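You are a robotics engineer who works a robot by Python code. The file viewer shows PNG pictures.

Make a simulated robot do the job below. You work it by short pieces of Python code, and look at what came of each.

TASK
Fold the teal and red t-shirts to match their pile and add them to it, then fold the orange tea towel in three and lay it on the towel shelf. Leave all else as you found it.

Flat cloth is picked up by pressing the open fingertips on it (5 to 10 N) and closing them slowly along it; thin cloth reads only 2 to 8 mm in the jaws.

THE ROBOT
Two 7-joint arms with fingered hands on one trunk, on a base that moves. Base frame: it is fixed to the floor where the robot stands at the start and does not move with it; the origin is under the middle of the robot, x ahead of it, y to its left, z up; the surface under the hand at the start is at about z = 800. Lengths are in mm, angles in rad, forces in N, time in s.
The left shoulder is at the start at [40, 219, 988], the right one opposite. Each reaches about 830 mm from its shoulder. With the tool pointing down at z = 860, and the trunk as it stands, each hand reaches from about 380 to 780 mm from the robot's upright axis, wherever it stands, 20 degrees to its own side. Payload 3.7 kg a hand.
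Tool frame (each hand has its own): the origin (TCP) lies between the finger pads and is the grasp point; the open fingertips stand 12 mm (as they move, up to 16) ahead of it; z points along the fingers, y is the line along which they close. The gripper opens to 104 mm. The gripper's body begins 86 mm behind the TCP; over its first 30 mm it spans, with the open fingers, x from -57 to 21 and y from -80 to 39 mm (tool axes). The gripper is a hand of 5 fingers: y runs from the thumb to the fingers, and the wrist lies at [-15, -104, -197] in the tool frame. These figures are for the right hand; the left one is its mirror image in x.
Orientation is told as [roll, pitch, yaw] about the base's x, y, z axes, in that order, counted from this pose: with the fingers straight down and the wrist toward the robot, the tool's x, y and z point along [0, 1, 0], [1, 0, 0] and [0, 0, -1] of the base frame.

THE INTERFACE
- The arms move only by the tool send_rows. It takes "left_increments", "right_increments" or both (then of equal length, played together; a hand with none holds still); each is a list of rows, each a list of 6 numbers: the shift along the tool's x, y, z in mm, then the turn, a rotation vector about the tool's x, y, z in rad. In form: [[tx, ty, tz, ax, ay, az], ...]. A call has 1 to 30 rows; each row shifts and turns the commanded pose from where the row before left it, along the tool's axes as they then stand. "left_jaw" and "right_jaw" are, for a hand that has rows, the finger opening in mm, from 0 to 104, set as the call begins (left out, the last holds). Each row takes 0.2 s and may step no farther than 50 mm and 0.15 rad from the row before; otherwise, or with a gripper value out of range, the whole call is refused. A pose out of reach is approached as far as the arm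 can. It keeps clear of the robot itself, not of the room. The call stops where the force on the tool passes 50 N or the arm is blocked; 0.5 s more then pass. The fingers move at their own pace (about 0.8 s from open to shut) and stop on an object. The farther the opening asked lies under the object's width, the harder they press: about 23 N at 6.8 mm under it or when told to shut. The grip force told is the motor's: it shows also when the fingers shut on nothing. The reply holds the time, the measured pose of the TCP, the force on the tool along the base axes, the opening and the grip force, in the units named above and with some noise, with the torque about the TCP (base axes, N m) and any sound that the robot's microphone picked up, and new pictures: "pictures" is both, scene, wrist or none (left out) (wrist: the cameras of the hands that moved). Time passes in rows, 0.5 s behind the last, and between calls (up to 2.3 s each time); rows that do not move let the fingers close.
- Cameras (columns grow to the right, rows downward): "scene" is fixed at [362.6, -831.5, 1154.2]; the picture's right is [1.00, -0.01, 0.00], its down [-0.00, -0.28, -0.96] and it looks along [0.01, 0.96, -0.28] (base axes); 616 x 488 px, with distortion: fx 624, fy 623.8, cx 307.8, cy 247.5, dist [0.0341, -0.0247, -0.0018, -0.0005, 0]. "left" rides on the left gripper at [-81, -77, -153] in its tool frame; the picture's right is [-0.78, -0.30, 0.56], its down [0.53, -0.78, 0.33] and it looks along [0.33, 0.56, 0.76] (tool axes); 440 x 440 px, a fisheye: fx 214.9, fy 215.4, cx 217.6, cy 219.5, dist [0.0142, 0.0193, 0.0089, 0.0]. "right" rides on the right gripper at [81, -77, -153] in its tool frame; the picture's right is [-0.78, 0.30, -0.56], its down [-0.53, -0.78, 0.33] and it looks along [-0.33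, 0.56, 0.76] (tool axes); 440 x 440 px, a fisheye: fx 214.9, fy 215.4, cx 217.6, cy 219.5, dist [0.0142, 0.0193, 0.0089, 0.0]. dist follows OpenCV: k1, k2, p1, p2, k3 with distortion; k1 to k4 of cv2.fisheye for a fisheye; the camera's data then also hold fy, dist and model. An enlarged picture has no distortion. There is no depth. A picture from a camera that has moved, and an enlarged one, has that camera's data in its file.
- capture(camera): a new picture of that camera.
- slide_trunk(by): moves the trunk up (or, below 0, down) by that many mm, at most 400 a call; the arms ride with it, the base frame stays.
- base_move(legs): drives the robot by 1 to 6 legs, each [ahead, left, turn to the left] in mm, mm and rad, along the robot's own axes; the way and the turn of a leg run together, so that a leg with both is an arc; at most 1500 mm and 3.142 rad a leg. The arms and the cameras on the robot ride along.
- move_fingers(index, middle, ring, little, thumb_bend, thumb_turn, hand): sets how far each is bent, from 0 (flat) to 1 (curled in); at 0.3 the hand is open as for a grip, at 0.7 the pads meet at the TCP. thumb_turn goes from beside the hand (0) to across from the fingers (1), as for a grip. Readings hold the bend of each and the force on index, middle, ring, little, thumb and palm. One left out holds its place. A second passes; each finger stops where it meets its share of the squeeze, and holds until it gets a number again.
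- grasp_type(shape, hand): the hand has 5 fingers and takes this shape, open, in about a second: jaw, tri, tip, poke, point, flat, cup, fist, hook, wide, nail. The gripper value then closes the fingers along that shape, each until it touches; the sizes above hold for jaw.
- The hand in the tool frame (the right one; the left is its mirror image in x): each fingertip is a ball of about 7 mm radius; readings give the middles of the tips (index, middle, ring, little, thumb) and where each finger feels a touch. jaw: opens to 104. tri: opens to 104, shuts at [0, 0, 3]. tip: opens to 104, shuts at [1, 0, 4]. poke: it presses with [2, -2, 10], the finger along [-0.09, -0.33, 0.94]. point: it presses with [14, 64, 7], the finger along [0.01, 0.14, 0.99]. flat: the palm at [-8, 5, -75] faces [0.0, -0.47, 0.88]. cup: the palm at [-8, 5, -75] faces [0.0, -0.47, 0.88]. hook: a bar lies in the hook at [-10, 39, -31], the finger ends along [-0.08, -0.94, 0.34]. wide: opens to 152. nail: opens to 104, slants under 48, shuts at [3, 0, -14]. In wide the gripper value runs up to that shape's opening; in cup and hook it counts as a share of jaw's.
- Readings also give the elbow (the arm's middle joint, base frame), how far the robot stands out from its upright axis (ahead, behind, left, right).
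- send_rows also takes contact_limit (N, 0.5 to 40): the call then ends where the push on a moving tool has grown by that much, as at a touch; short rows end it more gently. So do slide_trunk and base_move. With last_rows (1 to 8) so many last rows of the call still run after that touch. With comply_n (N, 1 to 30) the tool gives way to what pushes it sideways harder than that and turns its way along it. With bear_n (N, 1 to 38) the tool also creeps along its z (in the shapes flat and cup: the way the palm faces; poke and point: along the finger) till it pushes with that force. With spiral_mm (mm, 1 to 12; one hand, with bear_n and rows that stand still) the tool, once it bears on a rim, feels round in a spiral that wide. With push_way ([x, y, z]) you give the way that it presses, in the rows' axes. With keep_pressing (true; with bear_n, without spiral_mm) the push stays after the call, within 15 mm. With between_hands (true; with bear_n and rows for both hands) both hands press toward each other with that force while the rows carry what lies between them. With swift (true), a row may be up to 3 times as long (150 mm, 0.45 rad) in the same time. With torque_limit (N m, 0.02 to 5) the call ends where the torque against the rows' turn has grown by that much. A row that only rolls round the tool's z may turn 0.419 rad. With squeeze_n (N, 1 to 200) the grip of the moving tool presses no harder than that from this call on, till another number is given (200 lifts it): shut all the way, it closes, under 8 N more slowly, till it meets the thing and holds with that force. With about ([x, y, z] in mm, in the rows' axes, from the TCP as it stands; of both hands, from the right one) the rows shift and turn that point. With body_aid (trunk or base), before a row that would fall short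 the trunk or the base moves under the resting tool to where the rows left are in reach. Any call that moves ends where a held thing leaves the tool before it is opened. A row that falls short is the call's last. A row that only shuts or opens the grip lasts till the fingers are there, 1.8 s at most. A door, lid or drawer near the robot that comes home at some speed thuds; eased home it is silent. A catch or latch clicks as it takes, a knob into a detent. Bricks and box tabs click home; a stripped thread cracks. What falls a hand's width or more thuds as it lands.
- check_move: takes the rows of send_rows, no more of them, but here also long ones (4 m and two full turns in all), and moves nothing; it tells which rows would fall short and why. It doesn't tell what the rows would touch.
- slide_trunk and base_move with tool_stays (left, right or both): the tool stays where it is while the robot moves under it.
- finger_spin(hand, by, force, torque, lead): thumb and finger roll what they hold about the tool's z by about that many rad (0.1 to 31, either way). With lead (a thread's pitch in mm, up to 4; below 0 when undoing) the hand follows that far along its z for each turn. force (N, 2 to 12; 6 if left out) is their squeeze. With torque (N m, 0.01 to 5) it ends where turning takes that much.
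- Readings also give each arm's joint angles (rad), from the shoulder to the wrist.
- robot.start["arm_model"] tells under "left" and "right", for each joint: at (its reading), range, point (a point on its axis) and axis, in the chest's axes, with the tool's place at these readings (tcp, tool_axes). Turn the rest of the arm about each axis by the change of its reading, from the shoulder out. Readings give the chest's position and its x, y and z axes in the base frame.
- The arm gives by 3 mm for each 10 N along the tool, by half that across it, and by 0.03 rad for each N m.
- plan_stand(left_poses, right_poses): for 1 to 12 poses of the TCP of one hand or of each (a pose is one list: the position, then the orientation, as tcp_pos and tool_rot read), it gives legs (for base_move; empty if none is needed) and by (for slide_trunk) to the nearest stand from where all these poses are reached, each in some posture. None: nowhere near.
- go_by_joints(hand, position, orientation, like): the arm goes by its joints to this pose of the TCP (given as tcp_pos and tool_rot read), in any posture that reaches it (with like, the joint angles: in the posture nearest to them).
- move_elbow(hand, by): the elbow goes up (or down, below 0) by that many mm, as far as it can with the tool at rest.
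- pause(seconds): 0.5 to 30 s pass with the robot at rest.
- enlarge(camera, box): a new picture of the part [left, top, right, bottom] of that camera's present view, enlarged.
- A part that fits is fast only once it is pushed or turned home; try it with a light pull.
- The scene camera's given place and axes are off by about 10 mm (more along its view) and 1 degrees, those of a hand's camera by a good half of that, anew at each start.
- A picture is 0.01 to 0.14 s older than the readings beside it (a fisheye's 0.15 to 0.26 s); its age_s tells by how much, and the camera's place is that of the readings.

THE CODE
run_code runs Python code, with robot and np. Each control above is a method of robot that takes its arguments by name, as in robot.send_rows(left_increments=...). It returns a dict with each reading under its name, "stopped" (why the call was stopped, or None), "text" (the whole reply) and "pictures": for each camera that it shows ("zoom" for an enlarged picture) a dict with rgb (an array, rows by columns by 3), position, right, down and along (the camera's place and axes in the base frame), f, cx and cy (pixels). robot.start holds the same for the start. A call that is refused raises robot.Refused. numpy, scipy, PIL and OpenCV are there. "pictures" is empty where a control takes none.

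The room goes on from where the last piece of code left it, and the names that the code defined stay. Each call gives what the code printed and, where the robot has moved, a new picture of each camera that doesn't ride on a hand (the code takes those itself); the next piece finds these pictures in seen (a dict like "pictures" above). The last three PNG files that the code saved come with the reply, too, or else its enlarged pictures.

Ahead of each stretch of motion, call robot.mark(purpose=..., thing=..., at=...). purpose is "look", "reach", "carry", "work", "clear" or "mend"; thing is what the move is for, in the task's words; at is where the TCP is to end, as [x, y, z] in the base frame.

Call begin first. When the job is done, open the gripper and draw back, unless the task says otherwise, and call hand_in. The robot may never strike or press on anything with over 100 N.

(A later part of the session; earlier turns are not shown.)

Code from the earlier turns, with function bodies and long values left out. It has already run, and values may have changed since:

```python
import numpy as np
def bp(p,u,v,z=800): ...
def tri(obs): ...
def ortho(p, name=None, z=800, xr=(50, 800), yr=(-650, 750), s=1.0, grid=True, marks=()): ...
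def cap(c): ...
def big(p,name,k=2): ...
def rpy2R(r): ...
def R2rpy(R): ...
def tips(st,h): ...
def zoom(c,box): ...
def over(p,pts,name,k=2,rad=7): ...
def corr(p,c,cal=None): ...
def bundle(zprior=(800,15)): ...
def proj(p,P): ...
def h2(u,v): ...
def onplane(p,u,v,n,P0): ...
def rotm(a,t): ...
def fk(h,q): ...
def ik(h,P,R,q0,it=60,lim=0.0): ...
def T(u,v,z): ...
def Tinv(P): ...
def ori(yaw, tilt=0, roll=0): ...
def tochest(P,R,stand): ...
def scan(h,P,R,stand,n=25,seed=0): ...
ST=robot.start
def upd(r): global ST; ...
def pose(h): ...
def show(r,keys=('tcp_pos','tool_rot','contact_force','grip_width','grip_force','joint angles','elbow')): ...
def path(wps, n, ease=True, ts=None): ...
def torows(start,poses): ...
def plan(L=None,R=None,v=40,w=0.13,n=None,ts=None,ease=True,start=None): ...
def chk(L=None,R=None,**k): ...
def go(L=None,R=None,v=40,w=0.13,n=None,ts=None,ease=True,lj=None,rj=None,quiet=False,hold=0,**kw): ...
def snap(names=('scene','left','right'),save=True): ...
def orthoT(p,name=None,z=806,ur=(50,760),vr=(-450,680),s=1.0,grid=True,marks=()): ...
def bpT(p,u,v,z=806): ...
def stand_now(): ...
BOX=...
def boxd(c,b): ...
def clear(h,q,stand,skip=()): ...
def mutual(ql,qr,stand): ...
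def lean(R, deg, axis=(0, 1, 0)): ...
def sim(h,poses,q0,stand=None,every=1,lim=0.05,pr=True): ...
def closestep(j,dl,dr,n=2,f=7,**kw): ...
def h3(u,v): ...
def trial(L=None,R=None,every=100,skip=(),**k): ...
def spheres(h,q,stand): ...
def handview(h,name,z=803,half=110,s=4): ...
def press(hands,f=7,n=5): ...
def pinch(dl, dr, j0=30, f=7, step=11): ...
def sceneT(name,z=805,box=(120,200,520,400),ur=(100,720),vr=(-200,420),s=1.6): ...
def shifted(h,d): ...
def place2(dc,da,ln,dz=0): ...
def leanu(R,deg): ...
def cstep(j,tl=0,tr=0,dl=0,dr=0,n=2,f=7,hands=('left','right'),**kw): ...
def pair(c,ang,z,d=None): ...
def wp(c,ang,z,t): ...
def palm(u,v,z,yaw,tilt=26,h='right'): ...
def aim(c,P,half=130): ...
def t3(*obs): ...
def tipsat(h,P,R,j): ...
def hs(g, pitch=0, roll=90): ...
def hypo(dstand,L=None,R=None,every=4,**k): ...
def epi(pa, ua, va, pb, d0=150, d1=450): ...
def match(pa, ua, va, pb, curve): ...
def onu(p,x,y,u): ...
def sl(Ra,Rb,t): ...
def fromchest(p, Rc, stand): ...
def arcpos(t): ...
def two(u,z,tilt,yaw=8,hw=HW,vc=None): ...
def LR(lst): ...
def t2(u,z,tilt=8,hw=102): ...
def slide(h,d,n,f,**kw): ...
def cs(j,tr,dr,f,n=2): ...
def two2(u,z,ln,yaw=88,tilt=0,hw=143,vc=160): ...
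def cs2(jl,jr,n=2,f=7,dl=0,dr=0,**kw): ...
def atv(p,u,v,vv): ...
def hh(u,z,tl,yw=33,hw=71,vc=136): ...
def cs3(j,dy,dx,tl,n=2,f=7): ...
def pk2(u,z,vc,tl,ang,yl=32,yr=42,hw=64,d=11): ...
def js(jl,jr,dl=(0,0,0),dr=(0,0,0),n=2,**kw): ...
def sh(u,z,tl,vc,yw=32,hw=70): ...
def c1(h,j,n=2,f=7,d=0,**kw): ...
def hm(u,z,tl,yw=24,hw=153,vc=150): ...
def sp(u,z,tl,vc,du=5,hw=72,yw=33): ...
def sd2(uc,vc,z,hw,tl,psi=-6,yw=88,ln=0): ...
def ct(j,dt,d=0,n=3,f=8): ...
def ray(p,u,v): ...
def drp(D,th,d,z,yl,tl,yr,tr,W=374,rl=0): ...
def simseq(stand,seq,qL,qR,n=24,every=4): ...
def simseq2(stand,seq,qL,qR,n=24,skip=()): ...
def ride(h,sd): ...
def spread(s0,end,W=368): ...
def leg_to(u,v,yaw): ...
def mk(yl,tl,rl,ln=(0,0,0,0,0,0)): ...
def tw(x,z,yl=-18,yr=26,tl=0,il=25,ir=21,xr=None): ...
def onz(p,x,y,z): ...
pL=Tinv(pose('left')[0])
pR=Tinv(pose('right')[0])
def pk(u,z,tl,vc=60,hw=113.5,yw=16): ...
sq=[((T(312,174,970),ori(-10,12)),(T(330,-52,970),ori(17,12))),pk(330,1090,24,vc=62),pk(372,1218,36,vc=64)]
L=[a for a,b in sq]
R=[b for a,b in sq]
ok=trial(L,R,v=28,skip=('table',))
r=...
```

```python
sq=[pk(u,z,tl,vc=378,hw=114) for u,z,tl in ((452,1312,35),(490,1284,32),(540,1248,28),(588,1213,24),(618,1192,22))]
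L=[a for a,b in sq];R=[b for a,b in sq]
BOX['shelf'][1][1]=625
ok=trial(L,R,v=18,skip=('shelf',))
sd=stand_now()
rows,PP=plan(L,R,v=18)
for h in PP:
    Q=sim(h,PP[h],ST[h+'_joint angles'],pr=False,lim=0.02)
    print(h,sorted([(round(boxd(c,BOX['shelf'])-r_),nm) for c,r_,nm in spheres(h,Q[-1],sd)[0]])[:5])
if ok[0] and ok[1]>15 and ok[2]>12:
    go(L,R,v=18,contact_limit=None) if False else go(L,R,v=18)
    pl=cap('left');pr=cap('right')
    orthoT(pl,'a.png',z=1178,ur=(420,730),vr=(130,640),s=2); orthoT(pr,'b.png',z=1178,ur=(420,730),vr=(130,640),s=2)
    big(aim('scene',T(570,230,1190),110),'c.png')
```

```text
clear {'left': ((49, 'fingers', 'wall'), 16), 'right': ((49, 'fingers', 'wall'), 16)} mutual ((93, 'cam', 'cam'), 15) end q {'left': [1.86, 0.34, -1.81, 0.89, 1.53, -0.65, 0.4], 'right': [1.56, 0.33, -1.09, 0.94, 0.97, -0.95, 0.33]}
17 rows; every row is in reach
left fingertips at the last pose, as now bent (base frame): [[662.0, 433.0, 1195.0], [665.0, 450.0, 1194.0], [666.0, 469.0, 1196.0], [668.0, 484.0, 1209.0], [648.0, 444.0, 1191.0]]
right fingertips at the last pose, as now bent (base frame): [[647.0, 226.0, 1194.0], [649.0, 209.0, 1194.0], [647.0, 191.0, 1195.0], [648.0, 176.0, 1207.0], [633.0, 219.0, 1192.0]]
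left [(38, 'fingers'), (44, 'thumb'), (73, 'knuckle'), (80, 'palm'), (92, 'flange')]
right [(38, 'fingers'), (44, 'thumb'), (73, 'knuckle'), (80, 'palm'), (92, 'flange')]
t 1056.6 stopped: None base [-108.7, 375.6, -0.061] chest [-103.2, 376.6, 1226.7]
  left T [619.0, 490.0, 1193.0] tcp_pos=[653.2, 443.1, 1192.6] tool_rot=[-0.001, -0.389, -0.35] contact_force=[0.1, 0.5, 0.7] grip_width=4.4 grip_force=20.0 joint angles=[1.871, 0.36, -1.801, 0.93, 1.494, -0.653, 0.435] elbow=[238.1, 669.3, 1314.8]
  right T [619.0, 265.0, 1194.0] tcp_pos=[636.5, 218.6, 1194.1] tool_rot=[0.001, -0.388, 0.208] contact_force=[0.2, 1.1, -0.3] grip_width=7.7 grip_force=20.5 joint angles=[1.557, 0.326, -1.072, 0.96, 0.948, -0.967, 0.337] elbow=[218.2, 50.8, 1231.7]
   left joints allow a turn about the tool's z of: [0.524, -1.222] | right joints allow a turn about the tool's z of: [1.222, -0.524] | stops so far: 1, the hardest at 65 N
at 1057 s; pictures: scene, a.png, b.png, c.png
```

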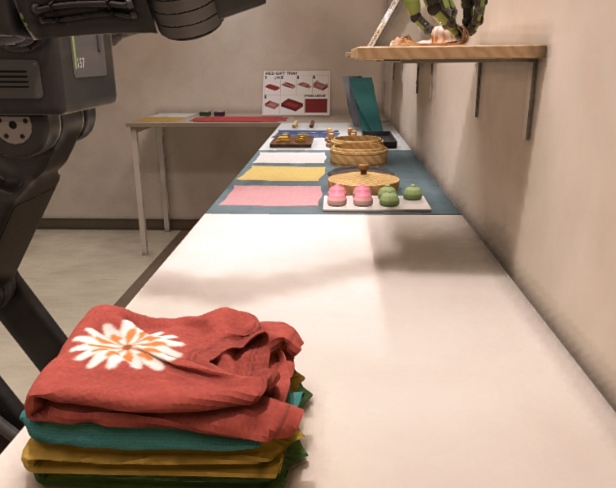

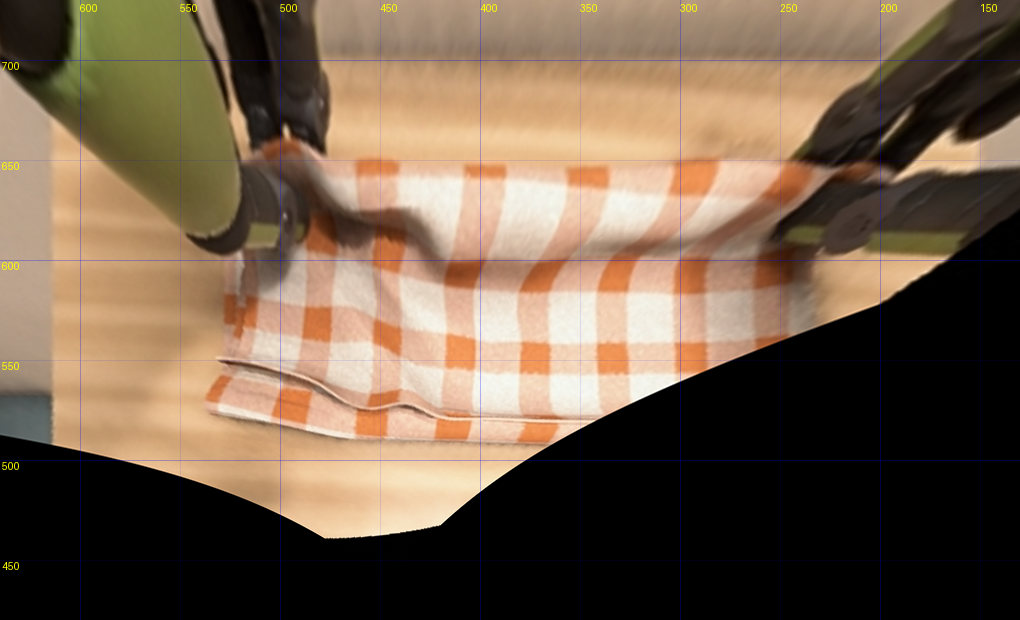

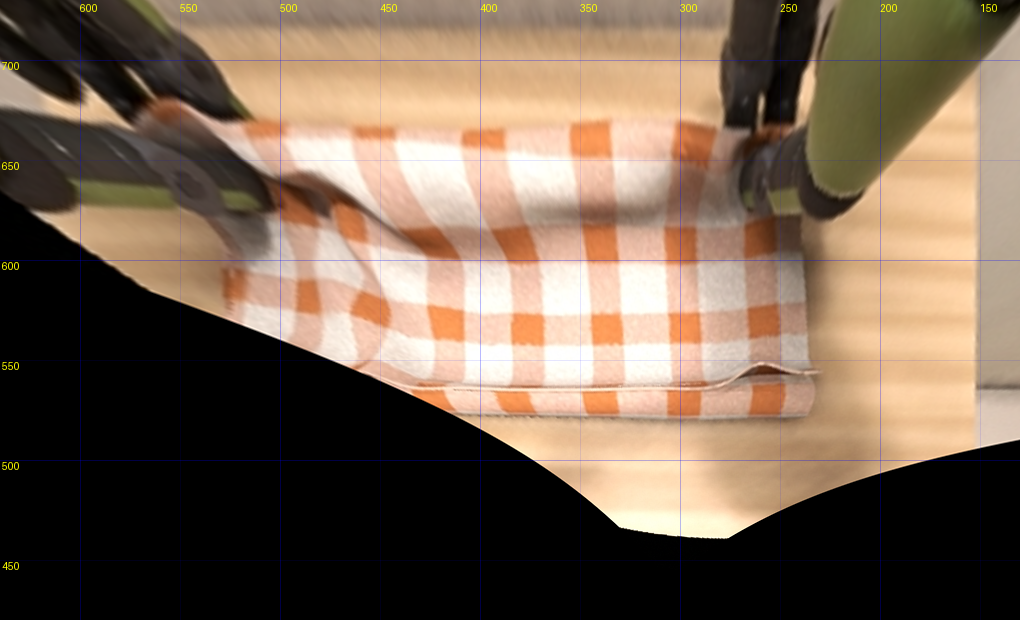

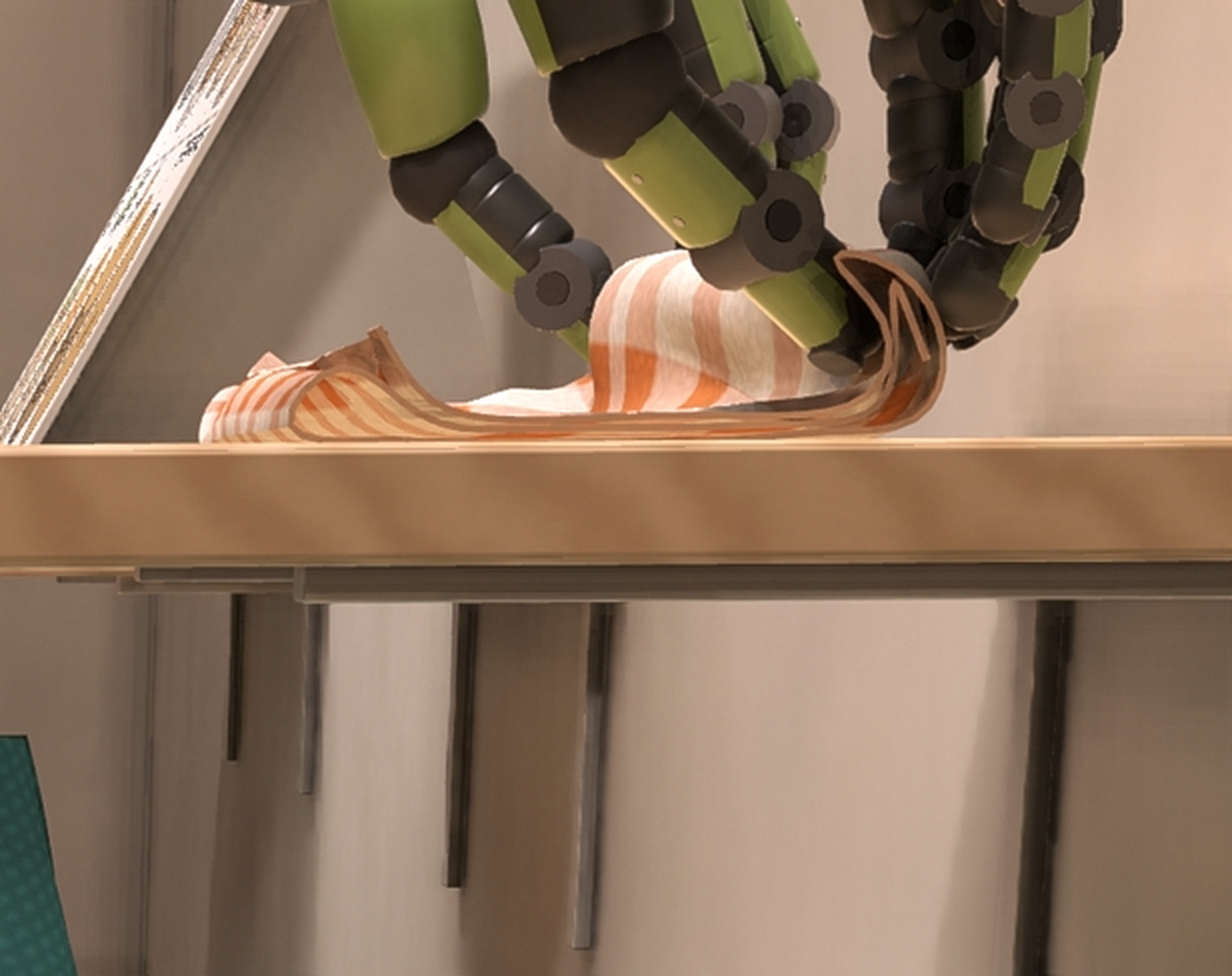

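```python
robot.mark(purpose='clear',thing='orange tea towel',at=[float(x) for x in T(560,492,1270)])
js(22,22,dl=(0,8,1),dr=(0,8,1),n=2)
sq=[pk(u,z,tl,vc=378,hw=113) for u,z,tl in ((644,1197,23),(646,1218,25),(610,1255,28),(560,1272,28))]
L=[a for a,b in sq];R=[b for a,b in sq]
ok=trial(L,R,v=16,skip=('shelf',))
if ok[0] and ok[1]>12 and ok[2]>12:
    go(L,R,v=16)
    pl=cap('left');pr=cap('right')
    orthoT(pl,'a.png',z=1178,ur=(420,730),vr=(130,640),s=2); orthoT(pr,'b.png',z=1178,ur=(420,730),vr=(130,640),s=2)
    big(aim('scene',T(580,230,1190),110),'c.png')
```

```text
[('l', [626.0, 490.0, 1194.0], [-0.3, -0.2, 0.3], 21.6, 0.1), ('r', [625.0, 268.0, 1195.0], [0.3, 0.0, 0.5], 20.9, 0.0)] None
clear {'left': ((24, 'fingers', 'wall'), 2), 'right': ((24, 'fingers', 'wall'), 2)} mutual ((88, 'cam', 'cam'), 0) end q {'left': [2.06, 0.52, -1.84, 1.29, 1.33, -0.69, 0.72], 'right': [1.61, 0.47, -1.04, 1.31, 0.89, -1.11, 0.53]}
13 rows; every row is in reach
left fingertips at the last pose, as now bent (base frame): [[609.0, 436.0, 1279.0], [616.0, 452.0, 1279.0], [620.0, 468.0, 1283.0], [621.0, 484.0, 1294.0], [580.0, 453.0, 1262.0]]
right fingertips at the last pose, as now bent (base frame): [[594.0, 231.0, 1277.0], [598.0, 214.0, 1277.0], [600.0, 197.0, 1281.0], [599.0, 183.0, 1293.0], [563.0, 218.0, 1260.0]]
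t 1060.8 stopped: None base [-108.7, 375.6, -0.061] chest [-105.2, 375.9, 1227.2]
  left T [559.0, 490.0, 1275.0] tcp_pos=[593.5, 446.9, 1274.8] tool_rot=[0.008, -0.483, -0.363] contact_force=[-0.8, -0.3, 0.2] grip_width=22.2 grip_force=0.0 joint angles=[2.079, 0.522, -1.848, 1.286, 1.358, -0.695, 0.702] elbow=[202.9, 720.3, 1359.4]
  right T [559.0, 264.0, 1273.0] tcp_pos=[576.8, 221.5, 1273.3] tool_rot=[0.002, -0.484, 0.2] contact_force=[0.1, -0.3, -0.6] grip_width=21.5 grip_force=0.1 joint angles=[1.621, 0.469, -1.044, 1.312, 0.901, -1.117, 0.532] elbow=[198.1, 9.4, 1250.3]
   left joints allow a turn about the tool's z of: [1.047, -1.745] | right joints allow a turn about the tool's z of: [1.571, -1.047] | stops so far: 1, the hardest at 65 N
at 1061 s; pictures: scene, a.png, b.png, c.png
```

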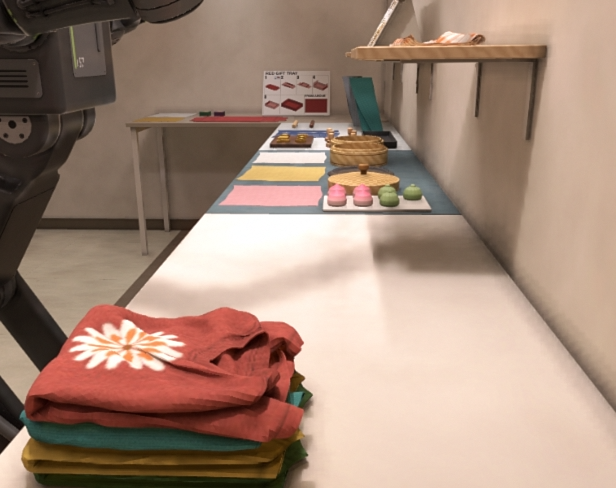

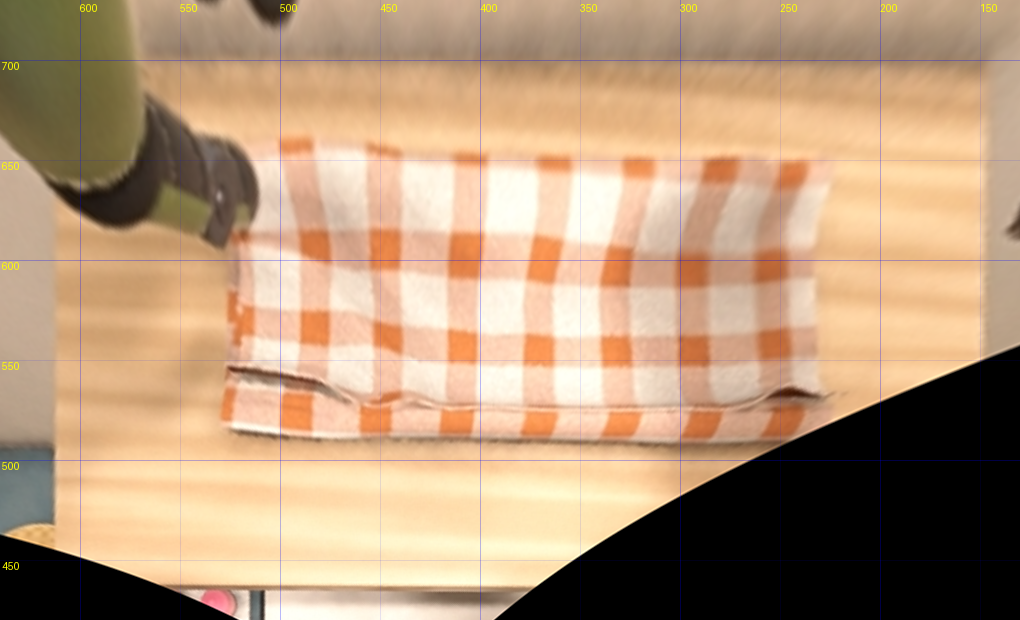

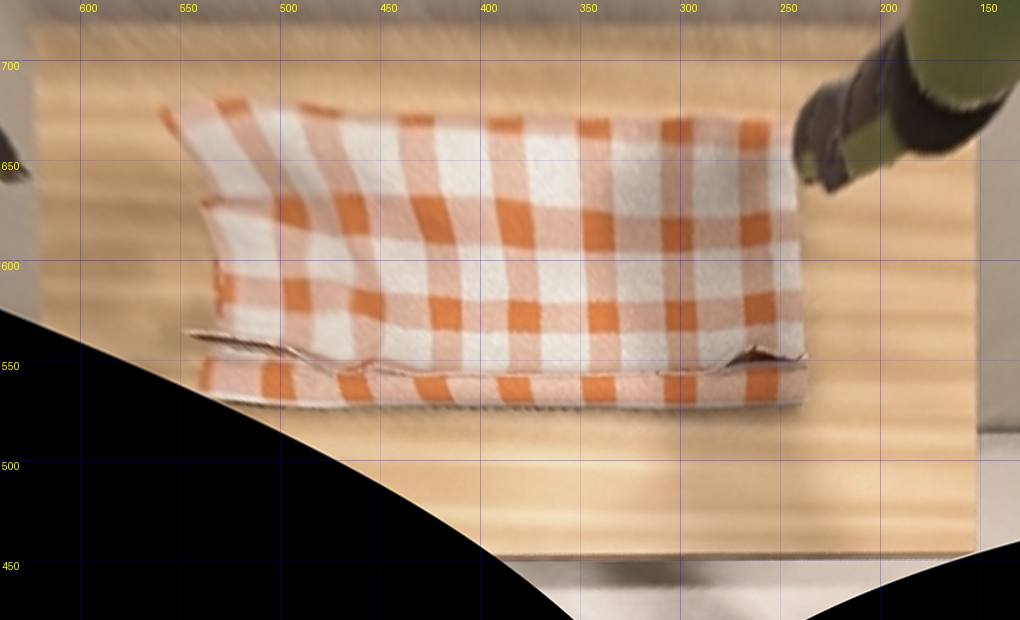

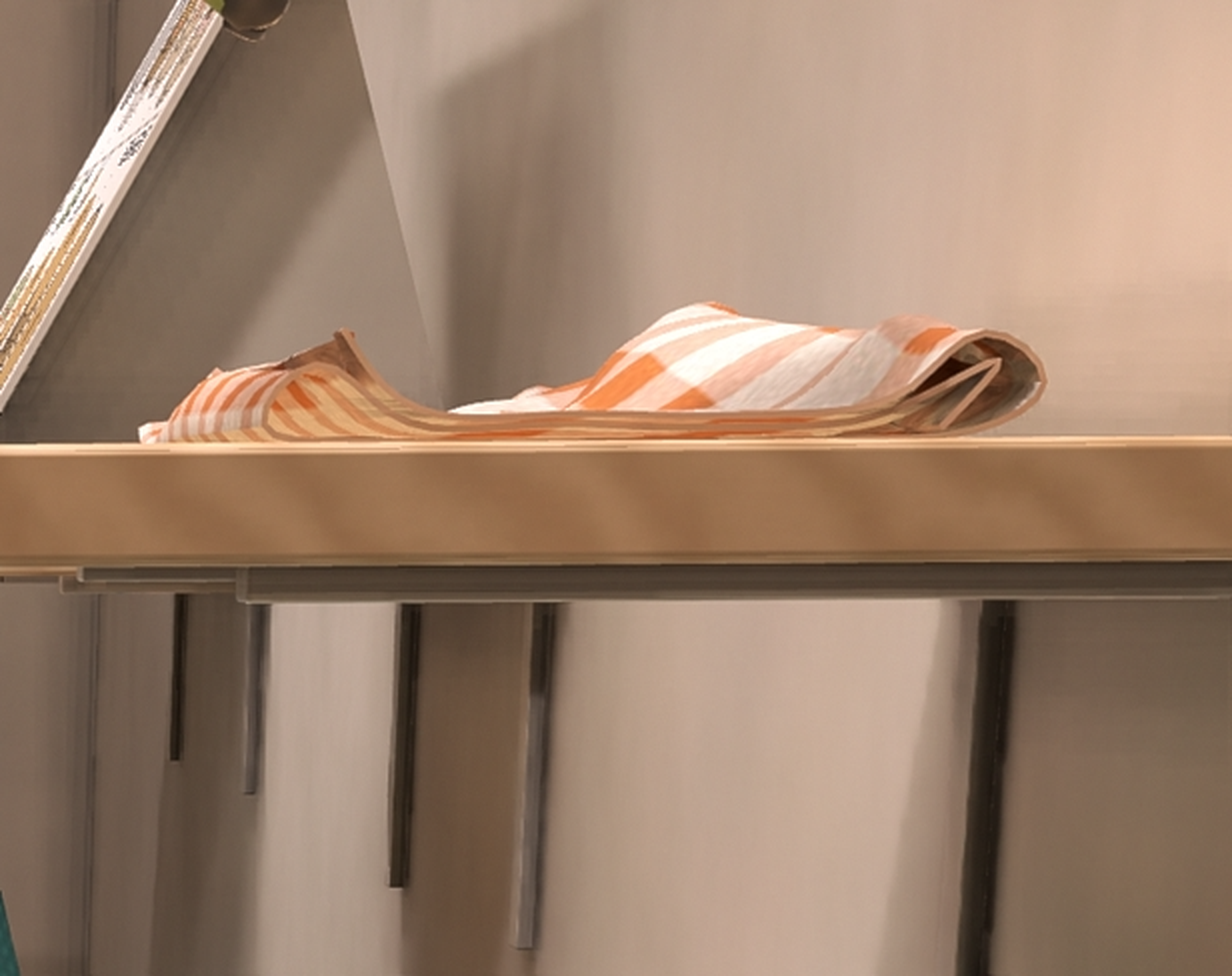

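```python
def pp(z,du=0): return palm(555+du,524,z,-24,23,h='left'),palm(555+du,241,z,24,23,h='right')
a,b=pp(1222); a2,b2=pp(1180)
print(np.round(Tinv(a[0])),np.round(Tinv(a2[0])))
ok=trial([a,a2],[b,b2],v=16,skip=('shelf',))
rows,PP=plan([a,a2],[b,b2],v=16); sd=stand_now()
for h in PP:
    Q=sim(h,PP[h],ST[h+'_joint angles'],pr=False,lim=0.02)
    print(h,sorted([(round(boxd(c,BOX['shelf'])-r_),nm) for c,r_,nm in spheres(h,Q[-1],sd)[0]])[:7])
print(ok)
```

```text
[ 574.  507. 1151.] [ 574.  507. 1109.]
clear {'left': ((92, 'fingers', 'wall'), 9), 'right': ((86, 'fingers', 'brk'), 12)} mutual ((99, 'cam', 'cam'), 0) end q {'left': [1.79, 0.56, -1.89, 1.24, 1.4, -0.44, 0.48], 'right': [1.35, 0.52, -1.09, 1.27, 0.96, -0.84, 0.34]}
14 rows; every row is in reach
left fingertips at the last pose, as now bent (base frame): [[625.0, 449.0, 1112.0], [632.0, 464.0, 1112.0], [640.0, 479.0, 1116.0], [645.0, 494.0, 1127.0], [597.0, 471.0, 1098.0]]
right fingertips at the last pose, as now bent (base frame): [[609.0, 226.0, 1112.0], [615.0, 210.0, 1112.0], [620.0, 194.0, 1116.0], [622.0, 180.0, 1127.0], [579.0, 209.0, 1098.0]]
left [(-35, 'fingers'), (-20, 'thumb'), (-10, 'knuckle'), (-4, 'palm'), (7, 'flange'), (17, 'wrist'), (34, 'cam')]
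right [(-35, 'fingers'), (-20, 'thumb'), (-10, 'knuckle'), (-4, 'palm'), (7, 'flange'), (18, 'wrist'), (34, 'cam')]
(True, 86, 99)
at 1061 s; pictures: scene
```

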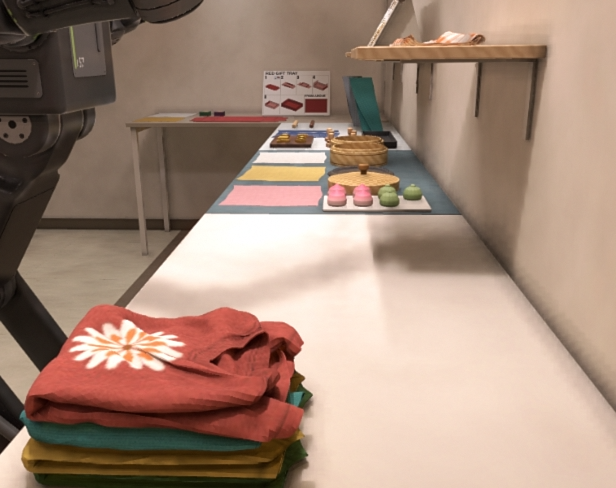

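```python
robot.mark(purpose='work',thing='orange tea towel',at=[float(x) for x in a2[0]])
upd(robot.grasp_type(shape='flat',hand='left')); r=upd(robot.grasp_type(shape='flat',hand='right'))
for h,(P,R_) in (('left',a2),('right',b2)):
    print(h,np.round([Tinv(P+R_@np.array(t)) for t in ST[h+'_fingertips']]).tolist())
    print('  now',np.round([Tinv(p) for p in tips(ST,h)]).tolist())
```

```text
left [[641.0, 463.0, 1170.0], [661.0, 481.0, 1167.0], [662.0, 504.0, 1170.0], [647.0, 534.0, 1172.0], [589.0, 456.0, 1175.0]]
  now [[626.0, 457.0, 1342.0], [643.0, 476.0, 1340.0], [641.0, 499.0, 1342.0], [622.0, 528.0, 1342.0], [575.0, 443.0, 1342.0]]
right [[640.0, 301.0, 1167.0], [660.0, 284.0, 1166.0], [661.0, 261.0, 1167.0], [643.0, 230.0, 1162.0], [585.0, 313.0, 1173.0]]
  now [[627.0, 295.0, 1337.0], [643.0, 276.0, 1337.0], [641.0, 252.0, 1337.0], [619.0, 225.0, 1330.0], [573.0, 315.0, 1340.0]]
at 1063 s; pictures: scene
```

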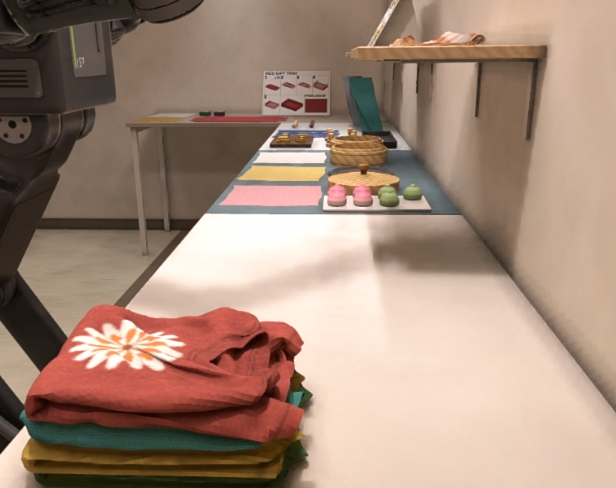

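```python
print(ST['time_s'],ST['left_shape'],ST['right_shape'],np.round(Tinv(pose('left')[0])),np.round(Tinv(pose('right')[0])),stand_now())
def pp(z,tl=25): return palm(560,522,z,-24,tl,h='left'),palm(560,243,z,24,tl,h='right')
a,b=pp(1218); a2,b2=pp(1184)
for h,(P,R_) in (('left',a2),('right',b2)):
    print(h,np.round([Tinv(P+R_@np.array(t)) for t in ST[h+'_fingertips']]).tolist())
ok=trial([a,a2],[b,b2],v=16,skip=('shelf',))
rows,PP=plan([a,a2],[b,b2],v=16); sd=stand_now()
for h in PP:
    Q=sim(h,PP[h],ST[h+'_joint angles'],pr=False,lim=0.02)
    print(h,[(round(boxd(c,BOX['shelf'])-r_),nm) for c,r_,nm in spheres(h,Q[-1],sd)[0] if nm in('flange','wrist','cam','fore')])
print(ok)
```

```text
1062.6 flat flat [ 559.  490. 1274.] [ 560.  264. 1273.] (np.float64(-132.67578676742605), np.float64(367.17726727787016), np.float64(0.7549574497019788), np.float64(1227.2))
left [[647.0, 461.0, 1178.0], [666.0, 478.0, 1175.0], [667.0, 501.0, 1177.0], [652.0, 532.0, 1179.0], [594.0, 454.0, 1181.0]]
right [[646.0, 303.0, 1174.0], [665.0, 286.0, 1174.0], [666.0, 263.0, 1175.0], [648.0, 233.0, 1169.0], [590.0, 315.0, 1179.0]]
clear {'left': ((86, 'fingers', 'wall'), 9), 'right': ((82, 'fingers', 'brk'), 12)} mutual ((98, 'cam', 'cam'), 0) end q {'left': [1.78, 0.55, -1.89, 1.22, 1.37, -0.41, 0.51], 'right': [1.34, 0.51, -1.09, 1.25, 0.95, -0.81, 0.34]}
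13 rows; every row is in reach
left fingertips at the last pose, as now bent (base frame): [[680.0, 413.0, 1177.0], [701.0, 427.0, 1176.0], [703.0, 451.0, 1177.0], [691.0, 483.0, 1178.0], [628.0, 409.0, 1181.0]]
right fingertips at the last pose, as now bent (base frame): [[667.0, 254.0, 1174.0], [685.0, 236.0, 1174.0], [685.0, 213.0, 1175.0], [665.0, 183.0, 1169.0], [612.0, 270.0, 1179.0]]
left [(201, 'fore'), (134, 'fore'), (75, 'fore'), (15, 'wrist'), (8, 'flange'), (32, 'cam')]
right [(173, 'fore'), (108, 'fore'), (55, 'fore'), (15, 'wrist'), (8, 'flange'), (32, 'cam')]
(True, 82, 98)
at 1063 s; pictures: scene
```

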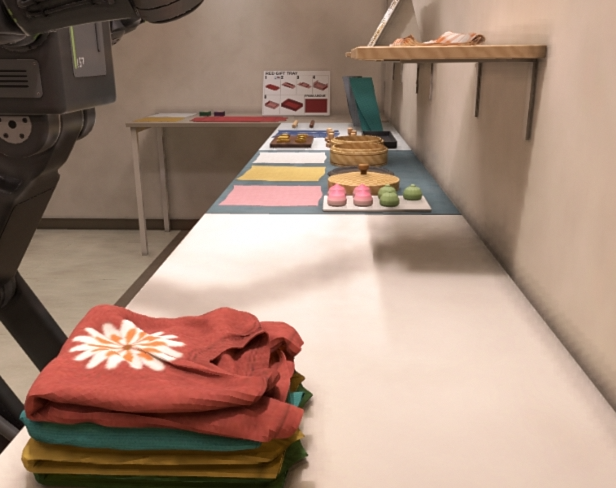

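```python
aL=palm(560,522,1216,-24,25,h='left'); aR=palm(560,243,1219,24,25,h='right')
cL=palm(560,522,1184,-24,25,h='left'); cR=palm(560,243,1187,24,25,h='right')
robot.mark(purpose='work',thing='orange tea towel',at=[float(x) for x in cL[0]])
r=go([aL],[aR],v=20,quiet=True)
if not r['stopped']:
    r=go([cL],[cR],n=8,ease=False,contact_limit=7)
    print([np.round(tips(ST,h)[:,2]).tolist() for h in ('left','right')])
    big(aim('scene',T(580,230,1190),130),'c.png')
```

```text
t 1067.1 stopped: None base [-108.7, 375.6, -0.059] chest [-106.0, 377.4, 1228.3]
  left T [581.0, 504.0, 1116.0] tcp_pos=[616.9, 459.3, 1115.5] tool_rot=[-0.004, -0.442, -0.493] contact_force=[1.1, 0.7, 3.1] grip_width=0.4 grip_force=0.1 joint angles=[1.78, 0.567, -1.871, 1.239, 1.346, -0.41, 0.517] elbow=[225.7, 730.4, 1281.2]
  right T [582.0, 263.0, 1120.0] tcp_pos=[600.1, 218.8, 1119.9] tool_rot=[0.002, -0.45, 0.348] contact_force=[0.2, 0.0, 3.7] grip_width=0.0 grip_force=0.0 joint angles=[1.353, 0.51, -1.082, 1.26, 0.955, -0.805, 0.332] elbow=[188.4, 2.3, 1174.4]
   left joints allow a turn about the tool's z of: [0.0, 0.0] | right joints allow a turn about the tool's z of: [1.92, -1.047] | stops so far: 1, the hardest at 65 N
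[[1181.0, 1179.0, 1179.0, 1180.0, 1183.0], [1187.0, 1184.0, 1184.0, 1184.0, 1187.0]]
at 1067 s; pictures: scene, c.png
```

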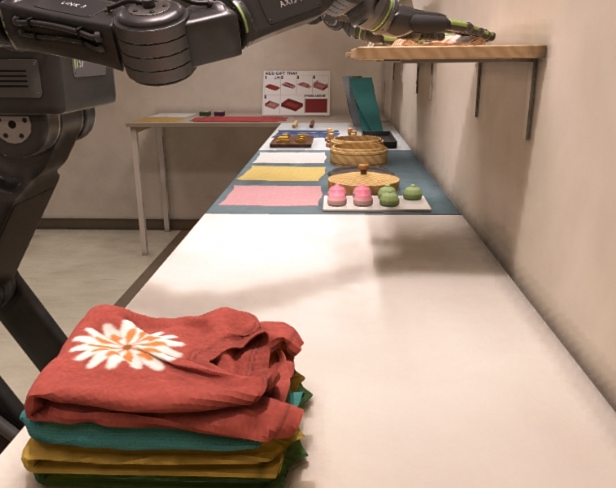

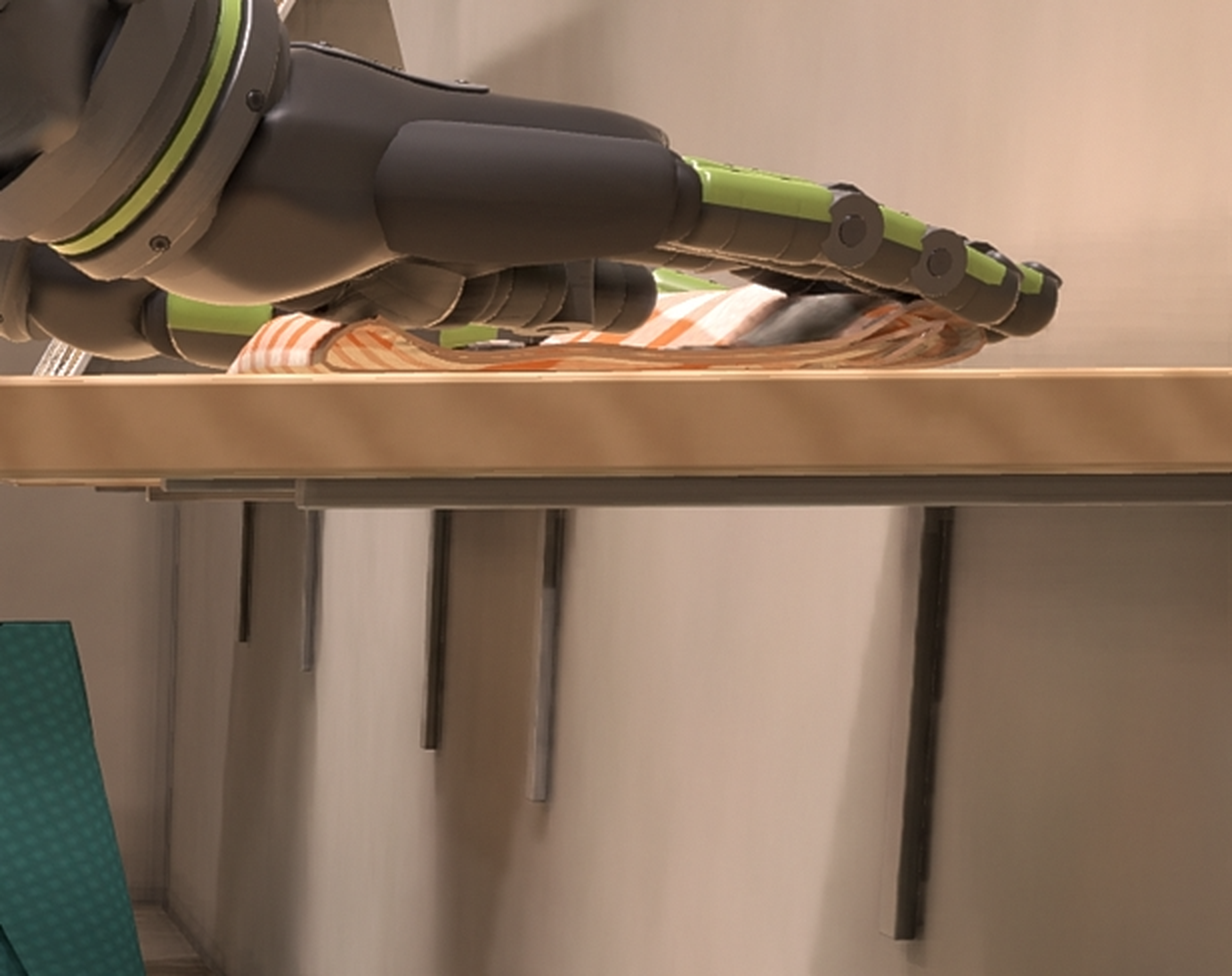

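```python
L=[palm(558,522,1232,-24,25,h='left'),palm(480,528,1305,-24,20,h='left'),palm(335,535,1335,-24,14,h='left')]
R=[palm(558,243,1235,24,25,h='right'),palm(480,235,1305,24,20,h='right'),palm(335,225,1335,24,14,h='right')]
ok=trial(L,R,v=28,ts=[0,1,2,3.3],skip=('shelf',))
if ok[0] and ok[1]>15 and ok[2]>12:
    robot.mark(purpose='clear',thing='orange tea towel',at=[float(x) for x in L[-1][0]])
    go(L,R,v=28,ts=[0,1,2,3.3])
    pl=cap('left');pr=cap('right')
    orthoT(pl,'a.png',z=1176,ur=(420,730),vr=(130,640),s=2); orthoT(pr,'b.png',z=1176,ur=(420,730),vr=(130,640),s=2)
    big(aim('scene',T(580,230,1190),110),'c.png')
```

```text
clear {'left': ((87, 'fingers', 'wall'), 0), 'right': ((84, 'fingers', 'brk'), 0)} mutual ((154, 'cam', 'cam'), 1) end q {'left': [2.32, 0.93, -1.8, 1.97, 1.58, -1.03, 0.72], 'right': [1.65, 0.81, -0.94, 2.0, 1.29, -1.52, 0.72]}
19 rows; every row is in reach
left fingertips at the last pose, as now bent (base frame): [[455.0, 443.0, 1307.0], [474.0, 458.0, 1304.0], [476.0, 482.0, 1306.0], [465.0, 512.0, 1313.0], [403.0, 438.0, 1319.0]]
right fingertips at the last pose, as now bent (base frame): [[442.0, 253.0, 1310.0], [458.0, 236.0, 1305.0], [458.0, 211.0, 1307.0], [441.0, 182.0, 1314.0], [391.0, 266.0, 1320.0]]
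t 1071.5 stopped: None base [-108.7, 375.6, -0.061] chest [-106.6, 376.8, 1228.5]
  left T [344.0, 522.0, 1261.0] tcp_pos=[381.7, 494.8, 1260.7] tool_rot=[0.006, -0.236, -0.498] contact_force=[-0.5, -0.1, -0.6] grip_width=0.4 grip_force=0.0 joint angles=[2.349, 0.927, -1.827, 1.976, 1.595, -1.025, 0.71] elbow=[109.7, 827.5, 1367.1]
  right T [346.0, 239.0, 1262.0] tcp_pos=[362.4, 212.8, 1262.3] tool_rot=[0.001, -0.235, 0.336] contact_force=[-0.1, -0.3, 0.9] grip_width=0.0 grip_force=0.1 joint angles=[1.679, 0.801, -0.969, 1.983, 1.299, -1.525, 0.735] elbow=[132.9, -76.7, 1266.4]
   left joints allow a turn about the tool's z of: [2.967, -2.967] | right joints allow a turn about the tool's z of: [2.793, -3.142] | stops so far: 1, the hardest at 65 N
at 1072 s; pictures: scene, a.png, b.png, c.png
```

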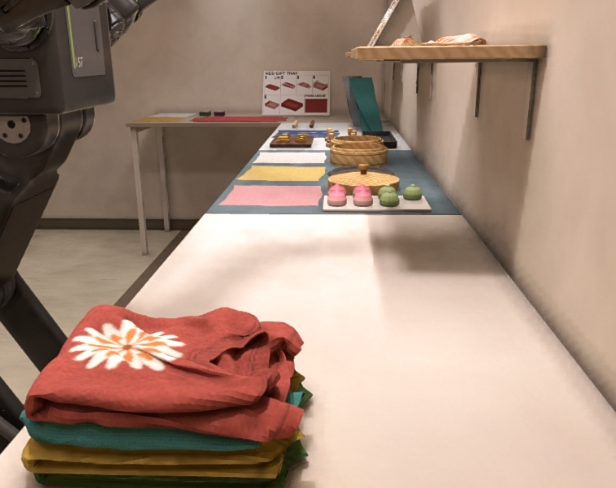

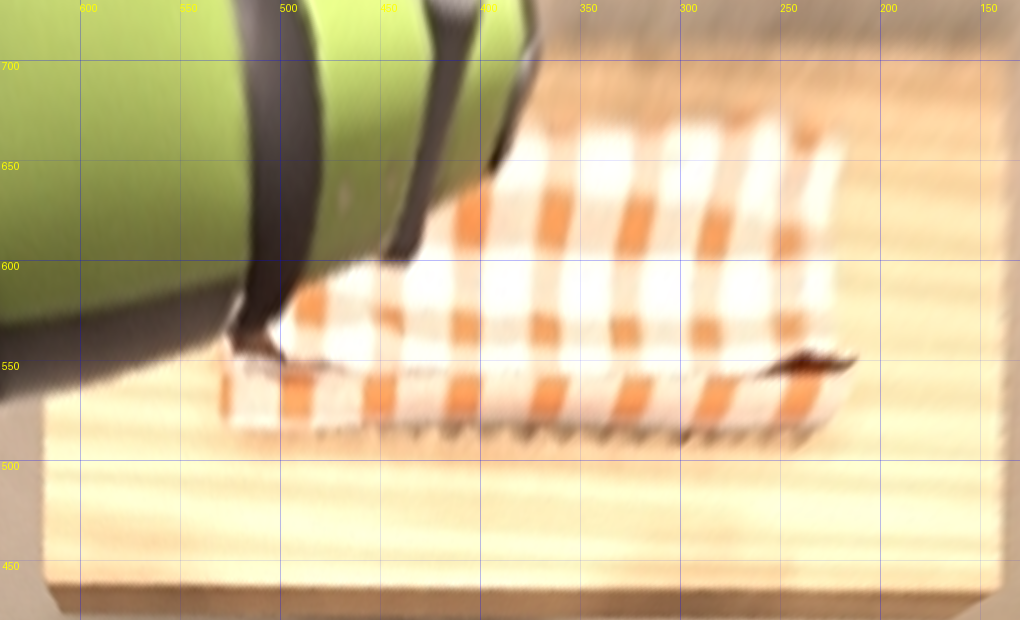

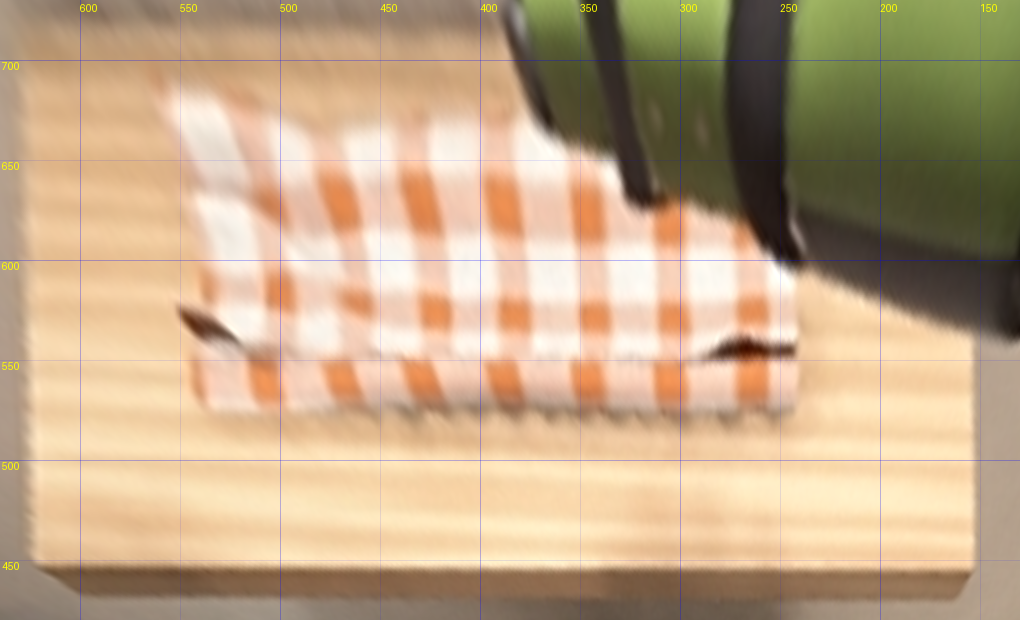

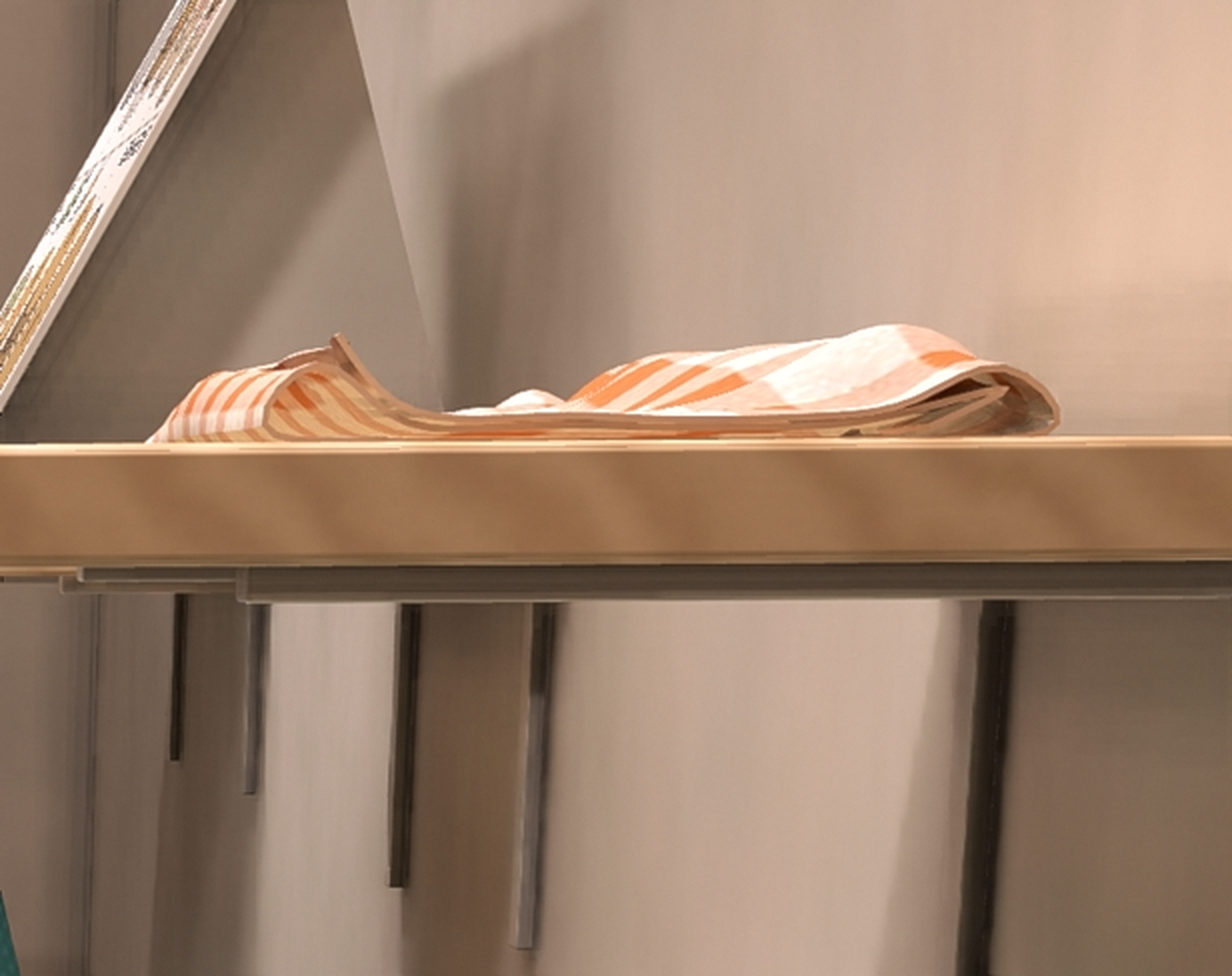

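```python
robot.mark(purpose='clear',thing='orange tea towel',at=[float(x) for x in pose('left')[0]])
upd(robot.grasp_type(shape='jaw',hand='left')); r=upd(robot.grasp_type(shape='jaw',hand='right'))
print(ST['left_grip_width'],ST['right_grip_width'],ST['left_contact_force'],ST['right_contact_force'])
print([np.round([Tinv(p) for p in tips(ST,h)]).tolist() for h in ('left','right')])
big(cap('scene'),'a.png')
big(aim('scene',T(270,-275,860),190),'b.png')
big(cap('left'),'c.png')
```

```text
104.0 97.7 [0.0, 0.3, 1.0] [0.5, -0.1, -0.2]
[[[394.0, 493.0, 1271.0], [403.0, 507.0, 1270.0], [408.0, 523.0, 1275.0], [407.0, 540.0, 1293.0], [292.0, 545.0, 1246.0]], [[400.0, 268.0, 1276.0], [405.0, 254.0, 1273.0], [413.0, 238.0, 1278.0], [412.0, 219.0, 1296.0], [296.0, 228.0, 1246.0]]]
at 1075 s; pictures: scene, a.png, b.png, c.png
```

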